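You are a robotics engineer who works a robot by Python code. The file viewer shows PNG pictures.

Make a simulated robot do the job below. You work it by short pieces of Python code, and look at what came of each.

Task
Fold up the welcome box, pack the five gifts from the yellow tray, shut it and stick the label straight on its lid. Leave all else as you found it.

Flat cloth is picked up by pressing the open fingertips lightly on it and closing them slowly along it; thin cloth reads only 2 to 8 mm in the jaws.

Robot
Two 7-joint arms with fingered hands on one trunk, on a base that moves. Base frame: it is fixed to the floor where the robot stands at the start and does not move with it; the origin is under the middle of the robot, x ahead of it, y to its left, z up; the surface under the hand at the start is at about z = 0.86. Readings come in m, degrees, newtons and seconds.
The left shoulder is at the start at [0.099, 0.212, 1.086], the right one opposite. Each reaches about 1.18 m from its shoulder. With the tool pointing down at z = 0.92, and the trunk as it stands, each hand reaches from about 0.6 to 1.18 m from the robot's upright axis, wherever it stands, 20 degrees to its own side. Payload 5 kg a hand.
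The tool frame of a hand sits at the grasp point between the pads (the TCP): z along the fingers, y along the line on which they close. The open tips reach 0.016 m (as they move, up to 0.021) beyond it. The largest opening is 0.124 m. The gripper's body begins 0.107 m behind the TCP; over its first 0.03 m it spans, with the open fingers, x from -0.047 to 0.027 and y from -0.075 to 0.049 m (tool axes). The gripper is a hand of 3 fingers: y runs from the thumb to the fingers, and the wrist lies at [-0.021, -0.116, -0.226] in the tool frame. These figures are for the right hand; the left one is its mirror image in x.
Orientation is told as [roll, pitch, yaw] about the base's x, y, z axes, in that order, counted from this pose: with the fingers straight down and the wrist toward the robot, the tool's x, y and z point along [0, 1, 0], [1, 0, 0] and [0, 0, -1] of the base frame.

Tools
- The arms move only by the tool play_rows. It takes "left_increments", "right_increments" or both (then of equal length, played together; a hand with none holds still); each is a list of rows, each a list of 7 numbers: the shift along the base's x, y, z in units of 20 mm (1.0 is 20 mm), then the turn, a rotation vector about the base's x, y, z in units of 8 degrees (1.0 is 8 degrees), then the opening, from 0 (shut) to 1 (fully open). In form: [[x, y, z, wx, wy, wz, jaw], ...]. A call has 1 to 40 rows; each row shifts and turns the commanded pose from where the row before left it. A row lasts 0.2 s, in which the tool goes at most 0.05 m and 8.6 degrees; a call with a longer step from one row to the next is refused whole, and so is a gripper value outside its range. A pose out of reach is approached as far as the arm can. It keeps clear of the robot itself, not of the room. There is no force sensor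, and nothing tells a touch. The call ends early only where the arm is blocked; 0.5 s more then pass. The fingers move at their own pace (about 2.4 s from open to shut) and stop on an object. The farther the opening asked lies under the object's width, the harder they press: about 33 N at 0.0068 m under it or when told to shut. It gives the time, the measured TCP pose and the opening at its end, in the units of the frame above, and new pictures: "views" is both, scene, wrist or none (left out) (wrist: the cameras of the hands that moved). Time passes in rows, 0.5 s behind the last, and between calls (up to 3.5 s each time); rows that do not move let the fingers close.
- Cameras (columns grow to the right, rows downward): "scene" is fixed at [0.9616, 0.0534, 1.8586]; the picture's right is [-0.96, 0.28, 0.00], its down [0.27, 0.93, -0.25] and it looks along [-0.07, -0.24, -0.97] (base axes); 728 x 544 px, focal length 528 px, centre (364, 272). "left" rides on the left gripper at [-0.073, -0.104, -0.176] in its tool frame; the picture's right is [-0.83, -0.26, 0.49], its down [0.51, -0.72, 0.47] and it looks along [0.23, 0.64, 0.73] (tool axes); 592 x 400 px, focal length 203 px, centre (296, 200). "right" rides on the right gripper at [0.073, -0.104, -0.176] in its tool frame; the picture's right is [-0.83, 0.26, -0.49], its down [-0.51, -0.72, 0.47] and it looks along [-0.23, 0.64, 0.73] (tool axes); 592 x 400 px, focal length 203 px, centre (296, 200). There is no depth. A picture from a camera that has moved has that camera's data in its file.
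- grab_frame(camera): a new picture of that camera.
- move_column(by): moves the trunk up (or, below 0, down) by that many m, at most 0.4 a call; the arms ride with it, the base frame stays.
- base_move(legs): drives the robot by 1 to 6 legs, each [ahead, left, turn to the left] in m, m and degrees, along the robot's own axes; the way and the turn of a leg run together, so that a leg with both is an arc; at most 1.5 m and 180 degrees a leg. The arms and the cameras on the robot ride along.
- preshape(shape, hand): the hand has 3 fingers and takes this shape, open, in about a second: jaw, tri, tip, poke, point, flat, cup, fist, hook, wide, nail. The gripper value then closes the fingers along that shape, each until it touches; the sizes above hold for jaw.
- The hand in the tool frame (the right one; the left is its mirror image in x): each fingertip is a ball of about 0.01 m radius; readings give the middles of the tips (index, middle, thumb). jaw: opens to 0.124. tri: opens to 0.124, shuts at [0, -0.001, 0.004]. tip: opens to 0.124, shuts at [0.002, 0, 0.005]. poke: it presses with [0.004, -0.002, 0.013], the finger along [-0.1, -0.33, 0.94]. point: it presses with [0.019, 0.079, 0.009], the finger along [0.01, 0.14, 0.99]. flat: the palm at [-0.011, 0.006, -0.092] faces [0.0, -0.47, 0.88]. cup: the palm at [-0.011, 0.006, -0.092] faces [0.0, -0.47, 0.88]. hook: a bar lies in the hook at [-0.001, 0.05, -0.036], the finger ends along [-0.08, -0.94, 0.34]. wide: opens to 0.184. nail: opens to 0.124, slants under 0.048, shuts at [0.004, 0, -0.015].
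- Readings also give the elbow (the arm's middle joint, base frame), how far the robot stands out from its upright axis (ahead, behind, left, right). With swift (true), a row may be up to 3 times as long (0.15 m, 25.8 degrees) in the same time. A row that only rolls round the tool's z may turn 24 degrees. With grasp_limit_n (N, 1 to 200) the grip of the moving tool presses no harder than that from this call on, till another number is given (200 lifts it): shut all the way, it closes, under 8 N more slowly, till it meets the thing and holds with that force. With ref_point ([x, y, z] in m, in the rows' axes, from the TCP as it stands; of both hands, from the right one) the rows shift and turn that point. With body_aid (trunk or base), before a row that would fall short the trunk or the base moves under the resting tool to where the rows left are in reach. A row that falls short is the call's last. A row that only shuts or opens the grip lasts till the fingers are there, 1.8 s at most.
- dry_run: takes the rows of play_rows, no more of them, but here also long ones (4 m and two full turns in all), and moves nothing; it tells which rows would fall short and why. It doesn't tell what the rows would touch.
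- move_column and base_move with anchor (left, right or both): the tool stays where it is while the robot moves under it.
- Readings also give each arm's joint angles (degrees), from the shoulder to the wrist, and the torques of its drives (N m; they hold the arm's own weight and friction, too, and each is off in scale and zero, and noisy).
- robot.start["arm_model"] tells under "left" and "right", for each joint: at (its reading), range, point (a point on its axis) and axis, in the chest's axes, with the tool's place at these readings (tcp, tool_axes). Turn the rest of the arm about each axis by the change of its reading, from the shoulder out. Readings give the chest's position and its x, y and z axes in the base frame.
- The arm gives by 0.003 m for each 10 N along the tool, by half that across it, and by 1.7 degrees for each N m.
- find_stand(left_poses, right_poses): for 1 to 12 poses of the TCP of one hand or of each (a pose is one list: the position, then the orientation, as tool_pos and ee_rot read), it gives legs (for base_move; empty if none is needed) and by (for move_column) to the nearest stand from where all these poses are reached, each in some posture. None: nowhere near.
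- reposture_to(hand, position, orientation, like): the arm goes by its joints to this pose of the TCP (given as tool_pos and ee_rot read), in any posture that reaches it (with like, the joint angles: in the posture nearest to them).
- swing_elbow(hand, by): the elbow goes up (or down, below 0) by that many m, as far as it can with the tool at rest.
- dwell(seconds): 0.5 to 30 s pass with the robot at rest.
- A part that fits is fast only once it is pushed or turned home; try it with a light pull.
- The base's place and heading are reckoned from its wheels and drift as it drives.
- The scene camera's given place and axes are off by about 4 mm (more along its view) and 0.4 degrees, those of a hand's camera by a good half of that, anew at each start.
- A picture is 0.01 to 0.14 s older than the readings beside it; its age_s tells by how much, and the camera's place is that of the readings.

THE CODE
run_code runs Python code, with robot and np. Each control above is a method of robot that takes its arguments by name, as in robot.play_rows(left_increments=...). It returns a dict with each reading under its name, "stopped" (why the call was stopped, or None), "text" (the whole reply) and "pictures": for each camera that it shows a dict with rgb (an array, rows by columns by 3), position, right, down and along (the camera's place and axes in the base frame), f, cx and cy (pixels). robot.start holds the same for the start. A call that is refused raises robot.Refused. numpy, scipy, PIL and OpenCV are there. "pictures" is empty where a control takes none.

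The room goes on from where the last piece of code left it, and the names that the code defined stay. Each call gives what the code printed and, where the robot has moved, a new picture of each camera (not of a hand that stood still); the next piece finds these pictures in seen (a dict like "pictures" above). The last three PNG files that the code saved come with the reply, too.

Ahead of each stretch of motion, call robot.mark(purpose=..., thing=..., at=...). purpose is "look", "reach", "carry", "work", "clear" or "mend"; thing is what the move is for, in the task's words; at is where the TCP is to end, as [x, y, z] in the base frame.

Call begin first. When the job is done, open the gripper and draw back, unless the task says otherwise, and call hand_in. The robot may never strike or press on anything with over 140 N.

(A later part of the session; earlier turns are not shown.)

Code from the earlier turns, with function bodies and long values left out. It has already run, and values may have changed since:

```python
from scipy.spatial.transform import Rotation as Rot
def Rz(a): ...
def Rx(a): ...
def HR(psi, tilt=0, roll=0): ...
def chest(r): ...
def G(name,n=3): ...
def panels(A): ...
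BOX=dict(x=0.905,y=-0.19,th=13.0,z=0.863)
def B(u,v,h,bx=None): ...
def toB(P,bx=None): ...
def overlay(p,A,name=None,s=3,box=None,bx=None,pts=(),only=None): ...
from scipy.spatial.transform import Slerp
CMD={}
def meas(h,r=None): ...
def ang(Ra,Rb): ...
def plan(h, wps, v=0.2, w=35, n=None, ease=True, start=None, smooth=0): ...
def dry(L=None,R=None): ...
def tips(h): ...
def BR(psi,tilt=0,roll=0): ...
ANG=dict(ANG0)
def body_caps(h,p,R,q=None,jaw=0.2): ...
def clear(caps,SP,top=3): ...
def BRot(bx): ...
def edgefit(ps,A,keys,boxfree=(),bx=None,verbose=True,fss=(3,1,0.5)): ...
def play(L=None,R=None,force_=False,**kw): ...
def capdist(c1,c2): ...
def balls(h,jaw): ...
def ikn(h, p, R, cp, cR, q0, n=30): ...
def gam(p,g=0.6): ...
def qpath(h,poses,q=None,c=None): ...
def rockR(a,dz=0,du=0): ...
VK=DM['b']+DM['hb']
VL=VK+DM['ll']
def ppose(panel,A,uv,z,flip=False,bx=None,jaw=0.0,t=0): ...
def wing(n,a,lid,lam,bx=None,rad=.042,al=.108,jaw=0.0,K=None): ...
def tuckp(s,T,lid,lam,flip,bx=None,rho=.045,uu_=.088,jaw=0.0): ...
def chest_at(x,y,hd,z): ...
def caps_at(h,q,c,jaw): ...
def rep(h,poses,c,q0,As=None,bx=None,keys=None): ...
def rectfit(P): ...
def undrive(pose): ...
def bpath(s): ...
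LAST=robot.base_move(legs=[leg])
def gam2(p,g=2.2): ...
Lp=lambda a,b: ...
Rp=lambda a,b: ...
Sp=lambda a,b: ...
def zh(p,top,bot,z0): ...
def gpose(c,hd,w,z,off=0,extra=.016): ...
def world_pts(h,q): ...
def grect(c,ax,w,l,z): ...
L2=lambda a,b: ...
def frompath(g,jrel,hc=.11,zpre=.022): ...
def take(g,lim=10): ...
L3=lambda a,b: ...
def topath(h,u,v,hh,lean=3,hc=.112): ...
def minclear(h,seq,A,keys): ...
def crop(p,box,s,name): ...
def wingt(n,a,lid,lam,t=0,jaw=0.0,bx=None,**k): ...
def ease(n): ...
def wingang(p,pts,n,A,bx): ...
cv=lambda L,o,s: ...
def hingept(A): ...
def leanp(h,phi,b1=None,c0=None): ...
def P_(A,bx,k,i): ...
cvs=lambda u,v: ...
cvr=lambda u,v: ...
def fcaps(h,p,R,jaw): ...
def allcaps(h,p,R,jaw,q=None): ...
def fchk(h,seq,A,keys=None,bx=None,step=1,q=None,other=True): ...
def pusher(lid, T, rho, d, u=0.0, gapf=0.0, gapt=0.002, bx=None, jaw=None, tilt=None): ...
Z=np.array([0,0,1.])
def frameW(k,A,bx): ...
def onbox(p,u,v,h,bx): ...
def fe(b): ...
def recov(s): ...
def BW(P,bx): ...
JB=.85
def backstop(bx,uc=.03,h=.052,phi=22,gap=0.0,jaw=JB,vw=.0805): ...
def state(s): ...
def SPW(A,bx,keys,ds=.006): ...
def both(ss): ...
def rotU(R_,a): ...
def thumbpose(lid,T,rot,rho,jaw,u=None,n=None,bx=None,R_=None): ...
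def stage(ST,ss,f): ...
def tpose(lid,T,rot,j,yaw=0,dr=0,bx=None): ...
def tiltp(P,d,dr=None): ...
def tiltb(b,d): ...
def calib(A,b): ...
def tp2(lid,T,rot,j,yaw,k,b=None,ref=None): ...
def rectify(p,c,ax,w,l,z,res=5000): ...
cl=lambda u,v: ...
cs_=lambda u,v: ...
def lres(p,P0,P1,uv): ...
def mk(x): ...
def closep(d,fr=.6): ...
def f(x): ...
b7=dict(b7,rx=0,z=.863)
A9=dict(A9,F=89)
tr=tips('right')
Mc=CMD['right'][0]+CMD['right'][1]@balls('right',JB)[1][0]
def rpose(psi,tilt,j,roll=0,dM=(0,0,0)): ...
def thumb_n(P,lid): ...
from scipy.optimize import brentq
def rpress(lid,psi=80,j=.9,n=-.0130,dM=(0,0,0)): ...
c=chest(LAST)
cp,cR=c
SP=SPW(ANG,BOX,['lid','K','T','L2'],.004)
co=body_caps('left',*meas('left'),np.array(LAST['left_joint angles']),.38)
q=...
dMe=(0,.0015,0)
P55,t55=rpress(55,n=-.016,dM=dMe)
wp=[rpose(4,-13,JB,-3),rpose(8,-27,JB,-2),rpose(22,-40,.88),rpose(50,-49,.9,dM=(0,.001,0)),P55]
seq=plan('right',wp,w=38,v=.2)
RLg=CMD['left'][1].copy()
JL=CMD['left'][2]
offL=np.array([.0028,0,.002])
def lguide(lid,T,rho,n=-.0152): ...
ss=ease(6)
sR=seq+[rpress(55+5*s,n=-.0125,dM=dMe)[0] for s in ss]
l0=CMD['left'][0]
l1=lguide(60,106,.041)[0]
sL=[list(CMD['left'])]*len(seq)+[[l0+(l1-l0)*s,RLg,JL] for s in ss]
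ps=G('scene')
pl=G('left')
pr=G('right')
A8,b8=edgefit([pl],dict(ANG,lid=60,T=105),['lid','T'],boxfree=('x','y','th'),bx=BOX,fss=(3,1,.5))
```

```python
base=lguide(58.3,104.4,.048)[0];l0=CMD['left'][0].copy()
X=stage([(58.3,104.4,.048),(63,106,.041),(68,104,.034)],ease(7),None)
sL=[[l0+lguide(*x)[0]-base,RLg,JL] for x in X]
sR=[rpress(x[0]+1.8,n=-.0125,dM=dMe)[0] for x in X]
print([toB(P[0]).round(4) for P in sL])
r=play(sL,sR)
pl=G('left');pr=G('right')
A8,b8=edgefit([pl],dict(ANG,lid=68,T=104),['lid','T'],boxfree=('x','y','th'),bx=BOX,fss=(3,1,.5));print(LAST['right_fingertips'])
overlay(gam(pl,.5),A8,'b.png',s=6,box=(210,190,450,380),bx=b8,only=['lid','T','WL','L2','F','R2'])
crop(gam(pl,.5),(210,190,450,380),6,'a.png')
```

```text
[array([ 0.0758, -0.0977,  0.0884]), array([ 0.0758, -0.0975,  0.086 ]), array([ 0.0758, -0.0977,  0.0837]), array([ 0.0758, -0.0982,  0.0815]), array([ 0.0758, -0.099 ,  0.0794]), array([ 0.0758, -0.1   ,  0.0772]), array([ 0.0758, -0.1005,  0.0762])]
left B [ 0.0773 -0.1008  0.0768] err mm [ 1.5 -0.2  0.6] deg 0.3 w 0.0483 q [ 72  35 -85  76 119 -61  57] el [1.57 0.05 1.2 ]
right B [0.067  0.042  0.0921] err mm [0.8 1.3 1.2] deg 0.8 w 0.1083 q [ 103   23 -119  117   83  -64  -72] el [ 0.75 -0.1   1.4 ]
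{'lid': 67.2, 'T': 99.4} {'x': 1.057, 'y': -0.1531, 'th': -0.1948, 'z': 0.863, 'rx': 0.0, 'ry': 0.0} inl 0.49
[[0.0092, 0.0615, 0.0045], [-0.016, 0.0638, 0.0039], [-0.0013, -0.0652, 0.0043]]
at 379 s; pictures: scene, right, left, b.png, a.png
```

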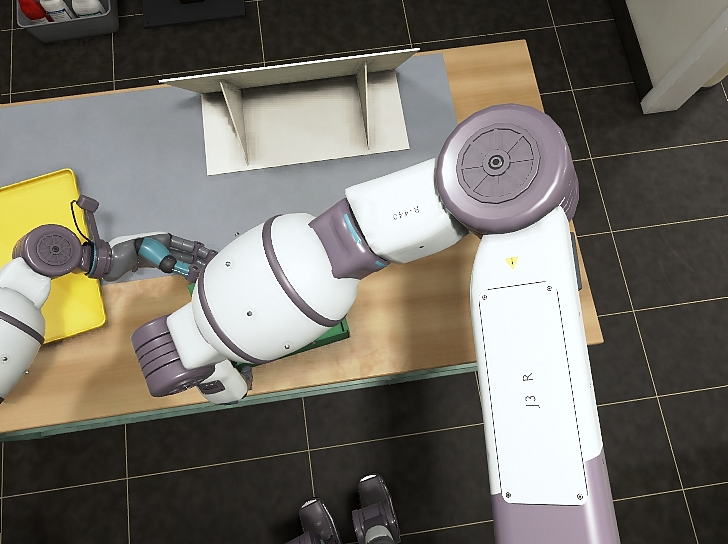

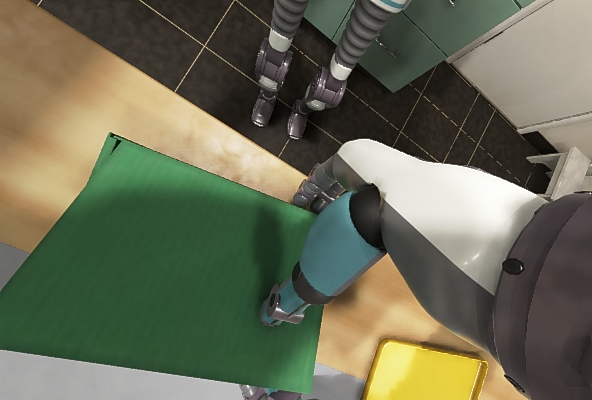

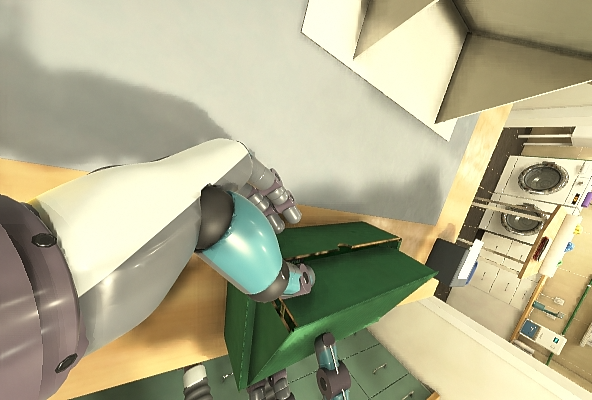

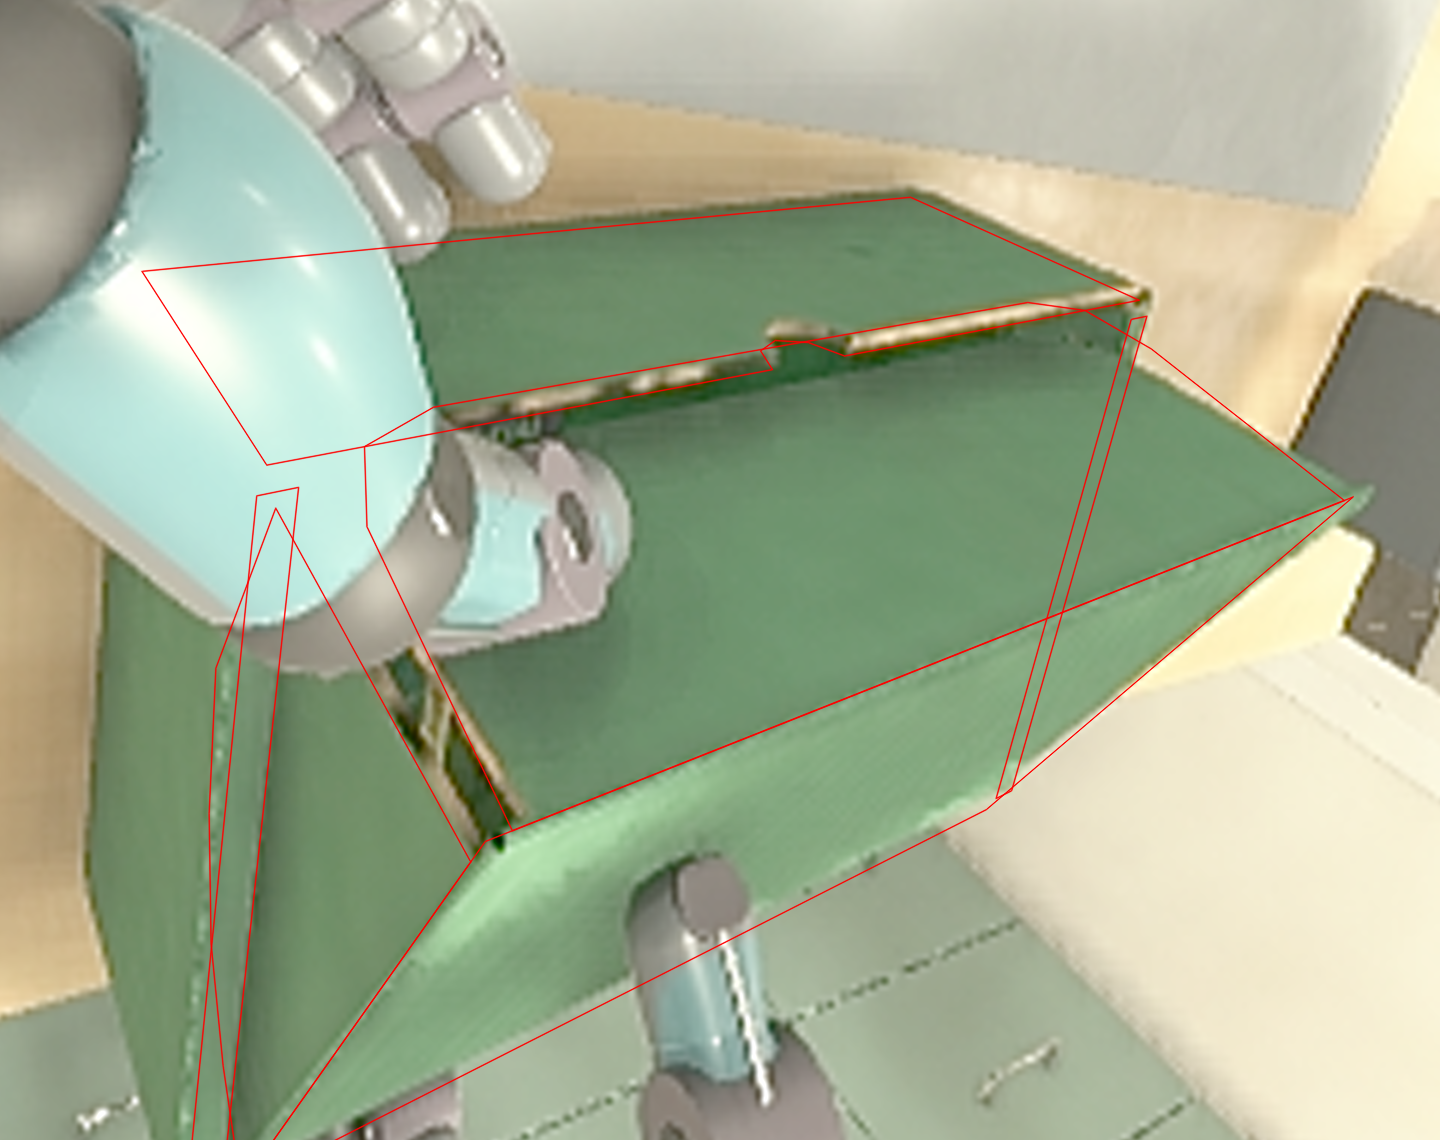

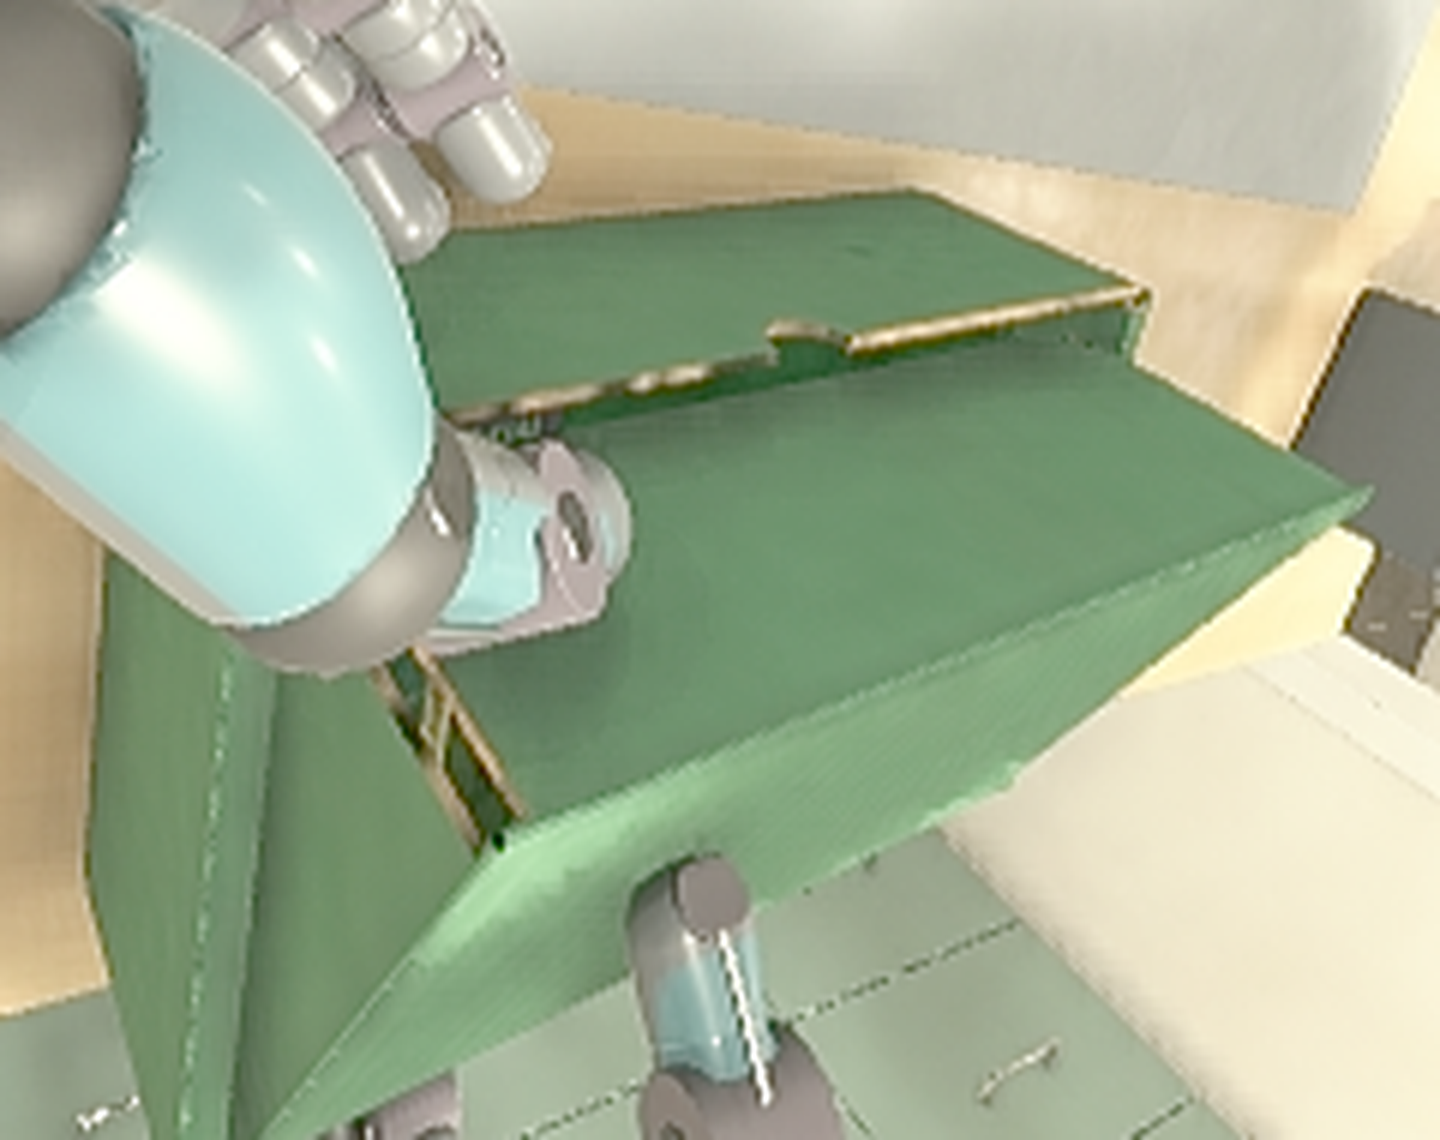

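```python
BOX.update(x=1.0568,y=-0.154,th=0.0)
VC,HC=-.005,.052
def colsR(y,z):
    y=np.array(y,float);z=np.array(z,float);z/=np.linalg.norm(z);y=y-z*(y@z);y/=np.linalg.norm(y);return np.array([np.cross(y,z),y,z]).T
def clampL(bx,sq,roll=12):
    Rl=Rx(roll)@colsR((0,0,-1),(-1,0,-.06));bl=balls('left',0);cen=Rl@((bl[0][0]+bl[1][0])/4+bl[2][0]/2)
    um=min((Rl@c_)[0]-r_ for c_,r_ in bl)
    return [BW((.123-sq-um,VC-cen[1],HC-cen[2]),bx),BRot(bx)@Rl,0.0]
def clampR(bx,sq,roll=15,tilt=42):
    Rl=Rx(roll)@HR(0,tilt);bl=balls('right',0);cen=Rl@((bl[0][0]+bl[1][0])/2)
    return [BW((-.123+sq-.0095-cen[0],VC-cen[1],HC-cen[2]),bx),BRot(bx)@Rl,0.0]
def hang(d,b0=None,lift=.005):
    b0=b0 or BOX;b=dict(b0,rx=-d,ry=0);C=BW((0,VC,HC),dict(b0,rx=0));Q=BRot(b)
    low=min((Q@np.array([0,v-VC,h-HC]))[2] for v in(-.08,.08) for h in(-.003,.083))
    C=C+Rz(b0['th'])@np.array([0,.015*np.sin(np.radians(d)),0]);C[2]=b0['z']-.003-low+lift
    o=C-Q@np.array([0,VC,HC]);b.update(x=o[0],y=o[1],z=o[2]);return b
c=chest(LAST)
def dispd(P): # distance to dispenser block incl. label
    lo=np.array([.475,-.19,.86]);hi=np.array([.625,-.025,.94]);return np.linalg.norm(np.maximum(0,np.maximum(lo-P,P-hi)))
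def rep2(h,poses,q0=None):
    out=qpath(h,poses,np.array(LAST[h+'_joint angles'] if q0 is None else q0,float),c)
    for (qq,e),P in zip(out,poses):
        cs,W=caps_at(h,np.array(qq,float),c,P[2]);cs.update(fcaps(h,*P));lows=sorted((round(min(a[2],b_[2])-r_-.86,3),k) for k,(a,b_,r_) in cs.items())[:3]
        dd=min((round(dispd(a+(b_-a)*t)-r_,3),k) for k,(a,b_,r_) in cs.items() for t in(0,.25,.5,.75,1))
        print(h[0],qq,e,lows,'disp',dd)
ds=(0,20,40,60,78)
rep2('left',[clampL(hang(d,lift=0),.004) for d in ds])
rep2('right',[clampR(hang(d,lift=0),.004) for d in ds])
print(ang(CMD['left'][1],clampL(BOX,0)[1]),ang(rpress(86,dM=dMe)[0][1],clampR(BOX,0)[1]))
```

```text
l [70, 51, -94, 96, 125, -49, 109] 0.0 [(np.float64(0.002), 'hand'), (np.float64(0.003), 'idx1'), (np.float64(0.008), 'mid1')] disp (np.float64(0.55), 't0')
l [69, 56, -93, 106, 115, -35, 103] 0.0 [(np.float64(0.032), 'hand'), (np.float64(0.035), 'mid1'), (np.float64(0.038), 'idx1')] disp (np.float64(0.55), 't0')
l [66, 60, -93, 111, 105, -20, 96] 0.0 [(np.float64(0.041), 'hand'), (np.float64(0.042), 'mid1'), (np.float64(0.053), 'idx1')] disp (np.float64(0.551), 't0')
l [58, 61, -88, 113, 100, -6, 80] 0.0 [(np.float64(0.053), 'hand'), (np.float64(0.054), 'mid1'), (np.float64(0.063), 'm0')] disp (np.float64(0.551), 't0')
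l [26, 54, -52, 111, 112, -10, 42] 0.0 [(np.float64(0.053), 'wrist'), (np.float64(0.056), 'hand'), (np.float64(0.06), 'mid1')] disp (np.float64(0.551), 't0')
r [54, 62, -78, 89, 164, -57, -100] 0.0 [(np.float64(0.032), 't0'), (np.float64(0.042), 'm0'), (np.float64(0.048), 'i0')] disp (np.float64(0.029), 'wrist')
r [50, 67, -73, 97, 163, -51, -117] 0.0 [(np.float64(0.056), 't0'), (np.float64(0.069), 'thumb1'), (np.float64(0.07), 'i0')] disp (np.float64(0.049), 'wrist')
r [43, 70, -66, 103, 164, -46, -137] 0.0 [(np.float64(0.072), 't0'), (np.float64(0.082), 'i0'), (np.float64(0.083), 'thumb1')] disp (np.float64(0.053), 'wrist')
r [31, 70, -54, 107, 164, -43, -159] 0.0 [(np.float64(0.066), 'cam'), (np.float64(0.078), 't0'), (np.float64(0.083), 'i0')] disp (np.float64(0.047), 'wrist')
r [13, 64, -34, 107, 156, -45, -172] 0.0 [(np.float64(0.027), 'cam'), (np.float64(0.046), 'bracket'), (np.float64(0.074), 'i0')] disp (np.float64(0.023), 'wrist')
57.329109809707695 106.51863207648756
at 379 s; pictures: none, as the robot has not moved
```

```python
def clampG(h,bx,sq,Rl,vc=None,hc=None):
    s=1 if h=='left' else -1;bl=balls(h,0);d=np.array([s*(Rl@c_)[0]-r_ for c_,r_ in bl]);wt=np.exp(-(d-d.min())/.002);wt/=wt.sum();cen=sum(w_*(Rl@c_) for w_,(c_,r_) in zip(wt,bl))
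    return [BW((s*(.123-sq-d.min()),(VC if vc is None else vc)-cen[1],(HC if hc is None else hc)-cen[2]),bx),BRot(bx)@Rl,0.0]
P86=rpress(86,dM=dMe)[0];q86=qpath('right',[P86],np.array(LAST['right_joint angles'],float),c)[0][0];print(q86)
opts={'sym':Rx(12)@colsR((0,0,-1),(1,0,-.1)),'hv':colsR((0,1,0),(.75,0,-.66)),'hu_fw':Rx(45)@HR(0,42),'mv':Rx(55)@colsR((0,-1,0),(.9,0,-.4))}
for k,Rl in opts.items():
    print(k,round(ang(P86[1],BRot(BOX)@Rl)))
    P0=clampG('right',BOX,0,Rl)
    mid=[[B(-.05,.0,.2),BR(0,0),0.],[B(-.15,0,.17),BR(-70,0,-20),0.]] if k in('sym','mv') else []
    rep2('right',mid+[clampG('right',hang(d,lift=0),.004,Rl) for d in ds],q86)
```

```text
[99, 26, -115, 107, 100, -66, -89]
sym 108
r [105, 56, -110, 116, 110, -43, -38] 0.0 [(np.float64(0.187), 't0'), (np.float64(0.188), 'i0'), (np.float64(0.188), 'm0')] disp (np.float64(0.345), 'fore')
r [97, 60, -109, 136, 33, -78, 65] 0.0 [(np.float64(0.156), 'i0'), (np.float64(0.158), 't0'), (np.float64(0.164), 'm0')] disp (np.float64(0.276), 'm0')
r [68, 67, -94, 100, 129, -49, 104] 0.0 [(np.float64(0.005), 'hand'), (np.float64(0.006), 'idx1'), (np.float64(0.012), 'mid1')] disp (np.float64(0.078), 'wrist')
r [66, 72, -92, 109, 121, -33, 96] 0.0 [(np.float64(0.034), 'hand'), (np.float64(0.037), 'mid1'), (np.float64(0.04), 'idx1')] disp (np.float64(0.103), 'wrist')
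r [61, 75, -90, 114, 118, -17, 83] 0.0 [(np.float64(0.048), 'hand'), (np.float64(0.049), 'mid1'), (np.float64(0.056), 'm0')] disp (np.float64(0.09), 'wrist')
r [32, 75, -62, 116, 128, -6, 51] 0.0 [(np.float64(0.061), 'hand'), (np.float64(0.062), 'm0'), (np.float64(0.062), 'mid1')] disp (np.float64(0.063), 'wrist')
r [-1, 60, -24, 113, 130, -11, 24] 0.0 [(np.float64(0.049), 'hand'), (np.float64(0.051), 'wrist'), (np.float64(0.053), 'mid1')] disp (np.float64(0.038), 'wrist')
hv 56
r [67, 54, -82, 85, 131, -86, -172] 0.0 [(np.float64(0.027), 'i0'), (np.float64(0.032), 't0'), (np.float64(0.045), 'm0')] disp (np.float64(0.114), 'cam')
r [56, 61, -66, 101, 115, -77, -172] 0.0 [(np.float64(0.054), 'i0'), (np.float64(0.066), 't0'), (np.float64(0.069), 'idx1')] disp (np.float64(0.123), 'cam')
r [25, 55, -26, 113, 90, -81, -172] 0.001 [(np.float64(0.073), 'i0'), (np.float64(0.075), 'idx1'), (np.float64(0.087), 'm0')] disp (np.float64(0.124), 'fore')
r [90, 74, -113, 123, 89, -30, -172] 0.001 [(np.float64(0.079), 'i0'), (np.float64(0.08), 'idx1'), (np.float64(0.088), 'm0')] disp (np.float64(0.164), 'cam')
r [77, 77, -107, 126, 52, -19, -154] 0.0 [(np.float64(0.06), 'idx1'), (np.float64(0.061), 'hand'), (np.float64(0.064), 'mid1')] disp (np.float64(0.146), 'cam')
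hu_fw 124
r [54, 57, -78, 80, 164, -67, -72] 0.0 [(np.float64(0.031), 'wrist'), (np.float64(0.037), 'm0'), (np.float64(0.037), 't0')] disp (np.float64(0.011), 'fore')
r [53, 62, -74, 89, 161, -60, -87] 0.0 [(np.float64(0.059), 't0'), (np.float64(0.066), 'm0'), (np.float64(0.073), 'thumb1')] disp (np.float64(0.042), 'wrist')
r [49, 66, -69, 97, 160, -53, -104] 0.0 [(np.float64(0.073), 't0'), (np.float64(0.086), 'm0'), (np.float64(0.088), 'i0')] disp (np.float64(0.068), 'wrist')
r [43, 69, -64, 102, 161, -48, -124] 0.0 [(np.float64(0.076), 't0'), (np.float64(0.088), 'i0'), (np.float64(0.091), 'thumb1')] disp (np.float64(0.065), 'wrist')
r [35, 70, -58, 105, 162, -45, -145] 0.0 [(np.float64(0.07), 't0'), (np.float64(0.078), 'cam'), (np.float64(0.078), 'i0')] disp (np.float64(0.046), 'wrist')
mv 149
r [105, 56, -110, 116, 110, -43, -38] 0.0 [(np.float64(0.187), 't0'), (np.float64(0.188), 'i0'), (np.float64(0.188), 'm0')] disp (np.float64(0.345), 'fore')
r [97, 60, -109, 136, 33, -78, 65] 0.0 [(np.float64(0.156), 'i0'), (np.float64(0.158), 't0'), (np.float64(0.164), 'm0')] disp (np.float64(0.276), 'm0')
r [68, 69, -95, 103, 125, -35, 56] 0.0 [(np.float64(0.014), 'mid1'), (np.float64(0.021), 'hand'), (np.float64(0.024), 'm0')] disp (np.float64(0.064), 'wrist')
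r [65, 74, -92, 111, 120, -19, 45] 0.0 [(np.float64(0.052), 'm0'), (np.float64(0.056), 'mid1'), (np.float64(0.069), 'hand')] disp (np.float64(0.078), 'wrist')
r [42, 76, -71, 115, 128, -7, 19] 0.0 [(np.float64(0.066), 'm0'), (np.float64(0.071), 'mid1'), (np.float64(0.083), 't0')] disp (np.float64(0.058), 'wrist')
r [1, 64, -25, 115, 131, -9, -11] 0.0 [(np.float64(0.071), 'm0'), (np.float64(0.082), 't0'), (np.float64(0.082), 'wrist')] disp (np.float64(0.032), 'wrist')
r [-9, 44, -7, 112, 130, -23, -36] 0.0 [(np.float64(0.036), 'wrist'), (np.float64(0.053), 'fore'), (np.float64(0.066), 'fore2')] disp (np.float64(0.02), 'wrist')
at 379 s; pictures: none, as the robot has not moved
```

```python
VC,HC=-.008,.059
RlL=Rx(28)@colsR((0,0,-1),(-1,0,-.10));RlR=Rx(28)@colsR((0,0,-1),(1,0,-.10))
cL=lambda bx,sq:clampG('left',bx,sq,RlL);cRt=lambda bx,sq:clampG('right',bx,sq,RlR)
rep2('left',[cL(hang(d,lift=0),.004) for d in ds])
rep2('right',[[B(-.05,.0,.2),BR(0,0),0.],[B(-.15,0,.17),BR(-70,0,-20),0.]]+[cRt(hang(d,lift=0),.004) for d in ds],q86)
for h,F in(('left',cL),('right',cRt)):
    P=F(BOX,0);print([toB(P[0]+P[1]@c_).round(4) for c_,r_ in balls(h,0)])
c_=CMD['left'];preL=cL(BOX,-.018);sl=Slerp([0,1],Rot.from_matrix([c_[1],preL[1]]));U=np.array([1.,0,0]);V=np.array([0,1.,0])
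wp=[(c_[0]-V*.02+U*.008+Z*.004,c_[1],JL,.08),(B(.145,-.105,.085),sl(.35).as_matrix(),.18),(B(.158,-.05,.07),sl(.8).as_matrix(),0.0),preL]
sL=plan('left',wp,v=.15,w=38,smooth=1)
ANG.update(lid=68,T=104)
fchk('left',sL,dict(ANG,lid=78,T=96),['lid','T','WL','F','L1','L2'],other=False)
sR=[rpress(69.8,n=-.0125,dM=dMe)[0]]*2+[rpress(69.8+15.2*s,n=-.0125,dM=dMe)[0] for s in ease(7)]
print(dry(sL,sR).split('\n')[0])
```

```text
l [74, 47, -96, 91, 132, -62, 118] 0.0 [(np.float64(0.023), 'hand'), (np.float64(0.023), 'i0'), (np.float64(0.023), 'idx1')] disp (np.float64(0.55), 't0')
l [74, 53, -95, 102, 121, -47, 113] 0.0 [(np.float64(0.045), 'hand'), (np.float64(0.047), 'idx1'), (np.float64(0.05), 'i0')] disp (np.float64(0.551), 't0')
l [72, 58, -95, 109, 108, -32, 108] 0.0 [(np.float64(0.051), 'hand'), (np.float64(0.052), 'mid1'), (np.float64(0.058), 'idx1')] disp (np.float64(0.551), 't0')
l [69, 60, -96, 114, 93, -16, 106] 0.0 [(np.float64(0.059), 'hand'), (np.float64(0.06), 'mid1'), (np.float64(0.066), 'm0')] disp (np.float64(0.551), 't0')
l [56, 61, -85, 114, 70, -6, 108] 0.0 [(np.float64(0.06), 'm0'), (np.float64(0.062), 'hand'), (np.float64(0.064), 'mid1')] disp (np.float64(0.551), 't0')
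r [105, 56, -110, 116, 110, -43, -38] 0.0 [(np.float64(0.187), 't0'), (np.float64(0.188), 'i0'), (np.float64(0.188), 'm0')] disp (np.float64(0.345), 'fore')
r [97, 60, -109, 136, 33, -78, 65] 0.0 [(np.float64(0.156), 'i0'), (np.float64(0.158), 't0'), (np.float64(0.164), 'm0')] disp (np.float64(0.276), 'm0')
r [69, 63, -93, 94, 135, -62, 112] 0.0 [(np.float64(0.015), 'idx1'), (np.float64(0.016), 'hand'), (np.float64(0.023), 'i0')] disp (np.float64(0.082), 'wrist')
r [69, 69, -91, 105, 126, -47, 105] 0.0 [(np.float64(0.05), 'hand'), (np.float64(0.05), 'i0'), (np.float64(0.052), 'idx1')] disp (np.float64(0.123), 'wrist')
r [66, 74, -91, 112, 119, -31, 96] 0.0 [(np.float64(0.055), 'hand'), (np.float64(0.057), 'mid1'), (np.float64(0.062), 'idx1')] disp (np.float64(0.116), 'wrist')
r [59, 76, -88, 116, 116, -14, 81] 0.0 [(np.float64(0.06), 'hand'), (np.float64(0.061), 'mid1'), (np.float64(0.066), 'm0')] disp (np.float64(0.094), 'wrist')
r [26, 73, -56, 115, 128, -6, 48] 0.0 [(np.float64(0.052), 'hand'), (np.float64(0.053), 'mid1'), (np.float64(0.06), 'm0')] disp (np.float64(0.056), 'wrist')
[array([ 0.135 , -0.0107,  0.0432]), array([0.135 , 0.0105, 0.0544]), array([ 0.1345, -0.0126,  0.0649])]
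[array([-0.135 , -0.0107,  0.0432]), array([-0.135 ,  0.0105,  0.0544]), array([-0.1345, -0.0126,  0.0649])]
0 [ 0.078 -0.106  0.077] 0.38 [ 72  34 -84  75 119 -62  56] 0.0 [(0.003, 't0', 'T'), (0.004, 't0', 'lid')]  low 0.022 eas 0.19
1 [ 0.084 -0.113  0.079] 0.38 [ 72  34 -84  73 120 -63  56] 0.0 [(0.01, 't0', 'T'), (0.011, 't0', 'lid')]  low 0.023 eas 0.18
2 [ 0.096 -0.116  0.081] 0.35 [ 72  34 -85  72 121 -64  58] 0.0 [(0.016, 't0', 'T'), (0.019, 't0', 'lid')]  low 0.026 eas 0.19
3 [ 0.112 -0.113  0.082] 0.29 [ 73  36 -85  73 122 -66  64] 0.0 [(0.018, 't0', 'T'), (0.018, 't0', 'lid')]  low 0.028 eas 0.2
4 [ 0.13  -0.108  0.084] 0.23 [ 73  38 -86  73 124 -67  70] 0.0 [(0.013, 'm0', 'L1'), (0.014, 'm0', 'F')]  low 0.032 eas 0.22
5 [ 0.143 -0.101  0.083] 0.17 [ 74  39 -87  75 125 -68  76] 0.0 [(0.015, 'm0', 'L1'), (0.018, 'm0', 'F')]  low 0.035 eas 0.24
6 [ 0.149 -0.089  0.081] 0.13 [ 74  41 -88  77 126 -68  83] 0.0 [(0.017, 'i0', 'L1'), (0.019, 'i0', 'F')]  low 0.035 eas 0.26
7 [ 0.152 -0.077  0.077] 0.09 [ 74  42 -90  79 128 -68  89] 0.0 [(0.015, 'i0', 'L1'), (0.017, 'i0', 'F')]  low 0.034 eas 0.27
8 [ 0.155 -0.064  0.074] 0.04 [ 74  44 -91  81 129 -67  96] 0.0 [(0.017, 't0', 'L2'), (0.018, 'i0', 'L1')]  low 0.032 eas 0.29
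9 [ 0.157 -0.049  0.069] 0.0 [ 74  45 -92  84 130 -66 103] 0.0 [(0.019, 't0', 'L1'), (0.019, 't0', 'L2')]  low 0.028 eas 0.31
10 [ 0.158 -0.031  0.064] 0.0 [ 74  47 -94  86 131 -65 110] 0.0 [(0.019, 't0', 'L1'), (0.02, 't0', 'L2')]  low 0.024 eas 0.33
11 [ 0.157 -0.016  0.059] 0.0 [ 73  48 -95  89 132 -64 114] 0.0 [(0.019, 't0', 'L1'), (0.021, 't0', 'L2')]  low 0.021 eas 0.35
12 [ 0.157 -0.008  0.056] 0.0 [ 73  49 -95  90 132 -63 116] 0.0 [(0.019, 't0', 'L1'), (0.022, 'i0', 'L1')]  low 0.018 eas 0.36
every row is in reach
at 379 s; pictures: scene
```

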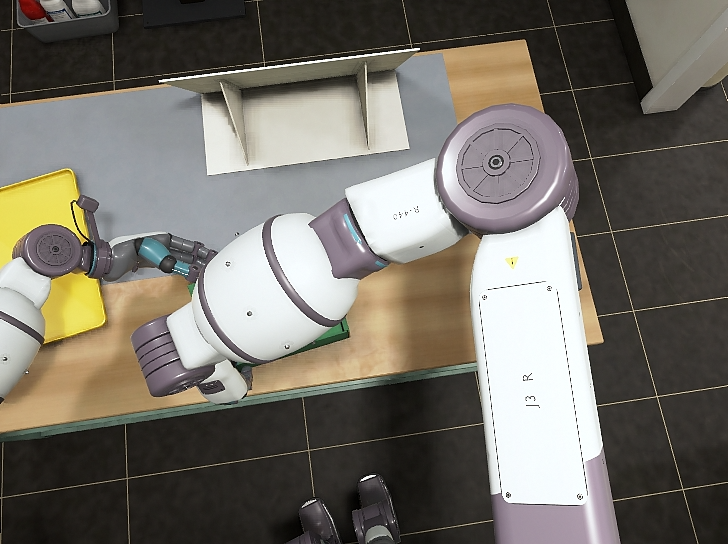

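```python
RlL=Rx(36)@colsR((0,0,-1),(-1,0,-.10));RlR=Rx(36)@colsR((0,0,-1),(1,0,-.10))
preL=cL(BOX,-.018);sl=Slerp([0,1],Rot.from_matrix([c_[1],preL[1]]))
wp=[(c_[0]-V*.02+U*.008+Z*.004,c_[1],JL,.08),(B(.147,-.107,.085),sl(.35).as_matrix(),.18),(B(.160,-.05,.07),sl(.8).as_matrix(),0.0),preL]
sL=plan('left',wp,v=.15,w=38,smooth=1)
sR=[list(CMD['right'])]*2+[rpress(69.8+14.7*s,n=-.0125,dM=dMe)[0] for s in ease(8)]
robot.mark(purpose='work',thing="press the welcome box's lid down",at=sR[-1][0].tolist())
r=play(sL,sR)
pl=G('left');pr=G('right');ps=G('scene')
A8,b8=edgefit([pl],dict(ANG,lid=83,T=92),['lid'],boxfree=('x','y','th'),bx=BOX,fss=(3,1,.5));print(LAST['right_fingertips'])
overlay(gam(pl,.5),A8,'b.png',s=5,box=(200,130,480,380),bx=b8,only=['lid','L1','L2','F','R2'])
```

```text
left B [ 0.1587 -0.0068  0.0575] err mm [1.7 0.6 1.5] deg 0.4 w 0.0001 q [ 74  47 -95  87 136 -69 120] el [1.65 0.11 1.23]
right B [0.0642 0.0321 0.0788] err mm [-0.1 -0.8 -0.4] deg 0.5 w 0.1118 q [ 100   26 -115  109   98  -65  -87] el [ 0.74 -0.1   1.37]
{'lid': 82.6} {'x': 1.0517, 'y': -0.1566, 'th': -0.253, 'z': 0.863, 'rx': 0.0, 'ry': 0.0} inl 0.5
[[0.0086, 0.0655, 0.0058], [-0.0164, 0.0667, 0.0048], [-0.0004, -0.0657, 0.0045]]
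at 383 s; pictures: scene, right, left, b.png
```

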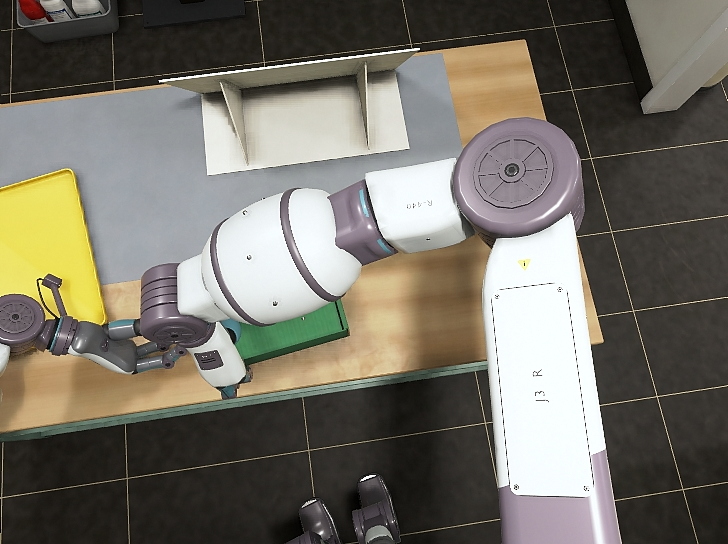

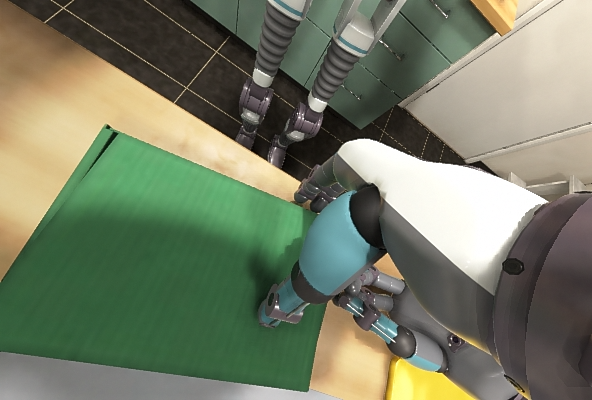

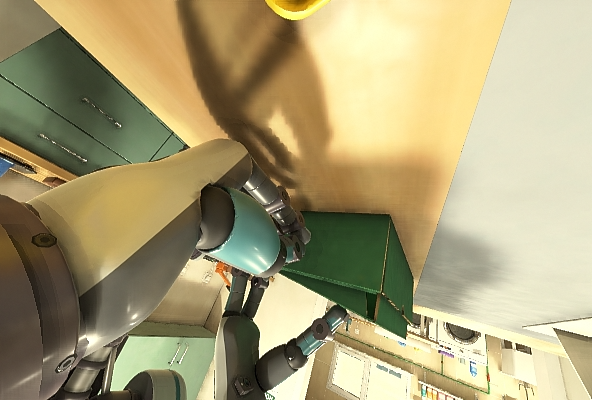

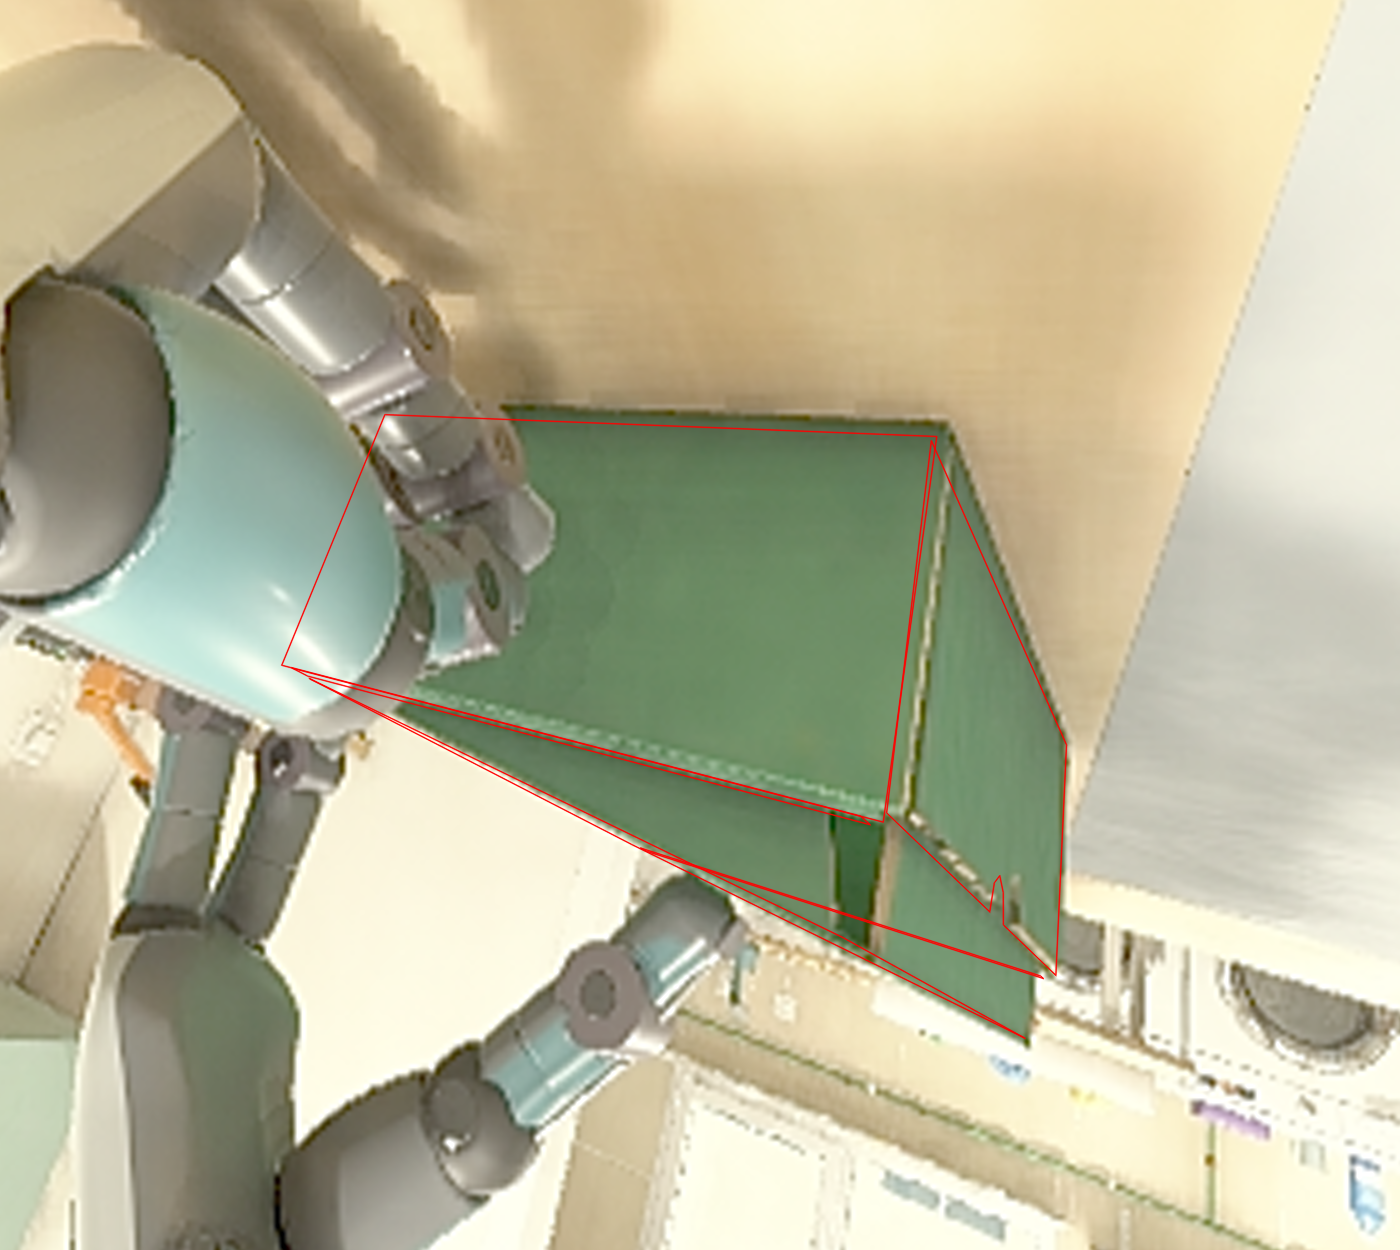

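```python
c2=CMD['right'];preR=cRt(BOX,-.02)
Rm=BR(-70,0,-25);sr=Slerp([0,1],Rot.from_matrix([Rm,preR[1]]))
wp=[(c2[0]+Z*.035+V*.008,BR(76,-20),.85),(B(.04,.04,.165),BR(55,-10),.65),(B(-.04,.02,.17),BR(0,0),.35),(B(-.14,.0,.15),Rm,0.0),(B(-.168,-.005,.09),sr(.7).as_matrix(),0.0),preR]
sR=plan('right',wp,v=.2,w=41,smooth=1)
ANG.update(lid=80,T=95)
fchk('right',sR,ANG,['lid','K','R1','R2'],step=2)
print(len(sR),dry(None,sR).split('\n')[0])
```

```text
0 [0.064 0.036 0.093] 0.89 [ 100   26 -114  109  100  -66  -87] 0.0 [(0.001, 'm0', 'K'), (0.005, 't0', 'lid')] (0.123, 'mid1', 'mid1') low 0.057 eas 0.31
2 [0.055 0.041 0.133] 0.77 [ 101   30 -111  109  108  -67  -83] 0.0 [(0.024, 'm0', 'K'), (0.024, 'm0', 'lid')] (0.139, 'mid1', 'mid1') low 0.106 eas 0.31
4 [0.037 0.039 0.162] 0.64 [ 101   36 -108  109  115  -64  -76] 0.0 [(0.056, 'm0', 'lid'), (0.059, 'i0', 'lid')] (0.153, 'mid1', 'thumb1') low 0.142 eas 0.28
6 [0.014 0.034 0.167] 0.55 [ 102   42 -109  111  115  -57  -65] 0.0 [(0.061, 'm0', 'lid'), (0.063, 't0', 'lid')] (0.154, 'mid1', 'thumb1') low 0.149 eas 0.27
8 [-0.009  0.028  0.168] 0.47 [ 102   48 -110  114  112  -50  -54] 0.0 [(0.061, 'm0', 'lid'), (0.063, 't0', 'lid')] (0.164, 'mid1', 'thumb1') low 0.154 eas 0.27
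10 [-0.032  0.022  0.169] 0.38 [ 103   54 -112  117  108  -42  -40] 0.0 [(0.061, 'm0', 'lid'), (0.063, 't0', 'lid')] (0.184, 'mid1', 'thumb1') low 0.157 eas 0.27
12 [-0.054  0.017  0.167] 0.3 [ 106   58 -115  123   89  -37  -15] 0.0 [(0.057, 'm0', 'lid'), (0.06, 'i0', 'lid')] (0.206, 'idx1', 'thumb1') low 0.154 eas 0.3
14 [-0.076  0.013  0.163] 0.22 [ 103   61 -113  128   63  -43   15] 0.0 [(0.053, 'i0', 'lid'), (0.053, 'm0', 'lid')] (0.222, 'idx1', 'thumb1') low 0.148 eas 0.32
16 [-0.098  0.008  0.158] 0.15 [  99   61 -110  133   44  -55   38] 0.0 [(0.046, 'i0', 'lid'), (0.049, 'm0', 'lid')] (0.243, 'idx1', 'thumb1') low 0.143 eas 0.31
18 [-0.12   0.004  0.154] 0.07 [  96   59 -109  135   34  -70   54] 0.0 [(0.041, 'i0', 'lid'), (0.049, 'm0', 'lid')] (0.266, 'idx1', 'thumb1') low 0.139 eas 0.3
20 [-0.139  0.     0.149] 0.0 [  94   56 -109  135   30  -84   67] 0.0 [(0.039, 'i0', 'lid'), (0.05, 't0', 'lid')] (0.283, 'hand', 'thumb1') low 0.134 eas 0.3
22 [-0.144 -0.001  0.141] 0.0 [  93   55 -105  130   43  -86   73] 0.0 [(0.035, 'i0', 'lid'), (0.045, 'i0', 'R1')] (0.293, 'hand', 'thumb1') low 0.125 eas 0.27
24 [-0.148 -0.001  0.132] 0.0 [  92   54 -102  124   55  -87   79] 0.0 [(0.032, 'i0', 'lid'), (0.038, 'i0', 'R1')] (0.289, 'cam', 'thumb1') low 0.116 eas 0.26
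26 [-0.152 -0.002  0.124] 0.0 [ 90  54 -99 117  67 -87  83] 0.0 [(0.031, 'i0', 'lid'), (0.033, 'i0', 'R1')] (0.294, 'cam', 'thumb1') low 0.107 eas 0.25
28 [-0.156 -0.003  0.115] 0.0 [ 88  55 -97 111  78 -87  88] 0.0 [(0.03, 'i0', 'R1'), (0.03, 'i0', 'R2')] (0.312, 'cam', 'thumb1') low 0.098 eas 0.24
30 [-0.16  -0.004  0.107] 0.0 [ 86  56 -95 105  88 -86  92] 0.0 [(0.029, 'i0', 'R1'), (0.029, 'i0', 'R2')] (0.328, 'thumb1', 'thumb1') low 0.088 eas 0.2
32 [-0.164 -0.004  0.098] 0.0 [ 83  57 -93 100  98 -85  96] 0.0 [(0.03, 'i0', 'R1'), (0.03, 'i0', 'R2')] (0.337, 'thumb1', 'thumb1') low 0.079 eas 0.16
34 [-0.167 -0.005  0.089] 0.0 [ 80  58 -92  95 108 -83 101] 0.0 [(0.03, 't0', 'R1'), (0.03, 't0', 'R2')] (0.346, 'thumb1', 'thumb1') low 0.066 eas 0.12
36 [-0.165 -0.006  0.078] 0.0 [ 76  59 -91  92 117 -80 106] 0.0 [(0.025, 't0', 'R1'), (0.025, 't0', 'R2')] (0.35, 'thumb1', 'thumb1') low 0.049 eas 0.12
38 [-0.162 -0.007  0.067] 0.0 [ 72  61 -90  90 127 -76 111] 0.0 [(0.022, 't0', 'R1'), (0.022, 't0', 'R2')] (0.353, 'thumb1', 'thumb1') low 0.033 eas 0.14
40 [-0.16  -0.007  0.058] 0.0 [ 68  62 -89  90 135 -71 115] 0.0 [(0.021, 't0', 'R1'), (0.024, 'i0', 'R1')] (0.356, 'thumb1', 'thumb1') low 0.022 eas 0.17
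41 [-0.159 -0.007  0.056] 0.0 [ 67  63 -89  90 137 -71 115] 0.0 [(0.021, 't0', 'R1'), (0.024, 'i0', 'R1')] (0.357, 'thumb1', 'thumb1') low 0.019 eas 0.18
42 every row is in reach
at 383 s; pictures: scene
```

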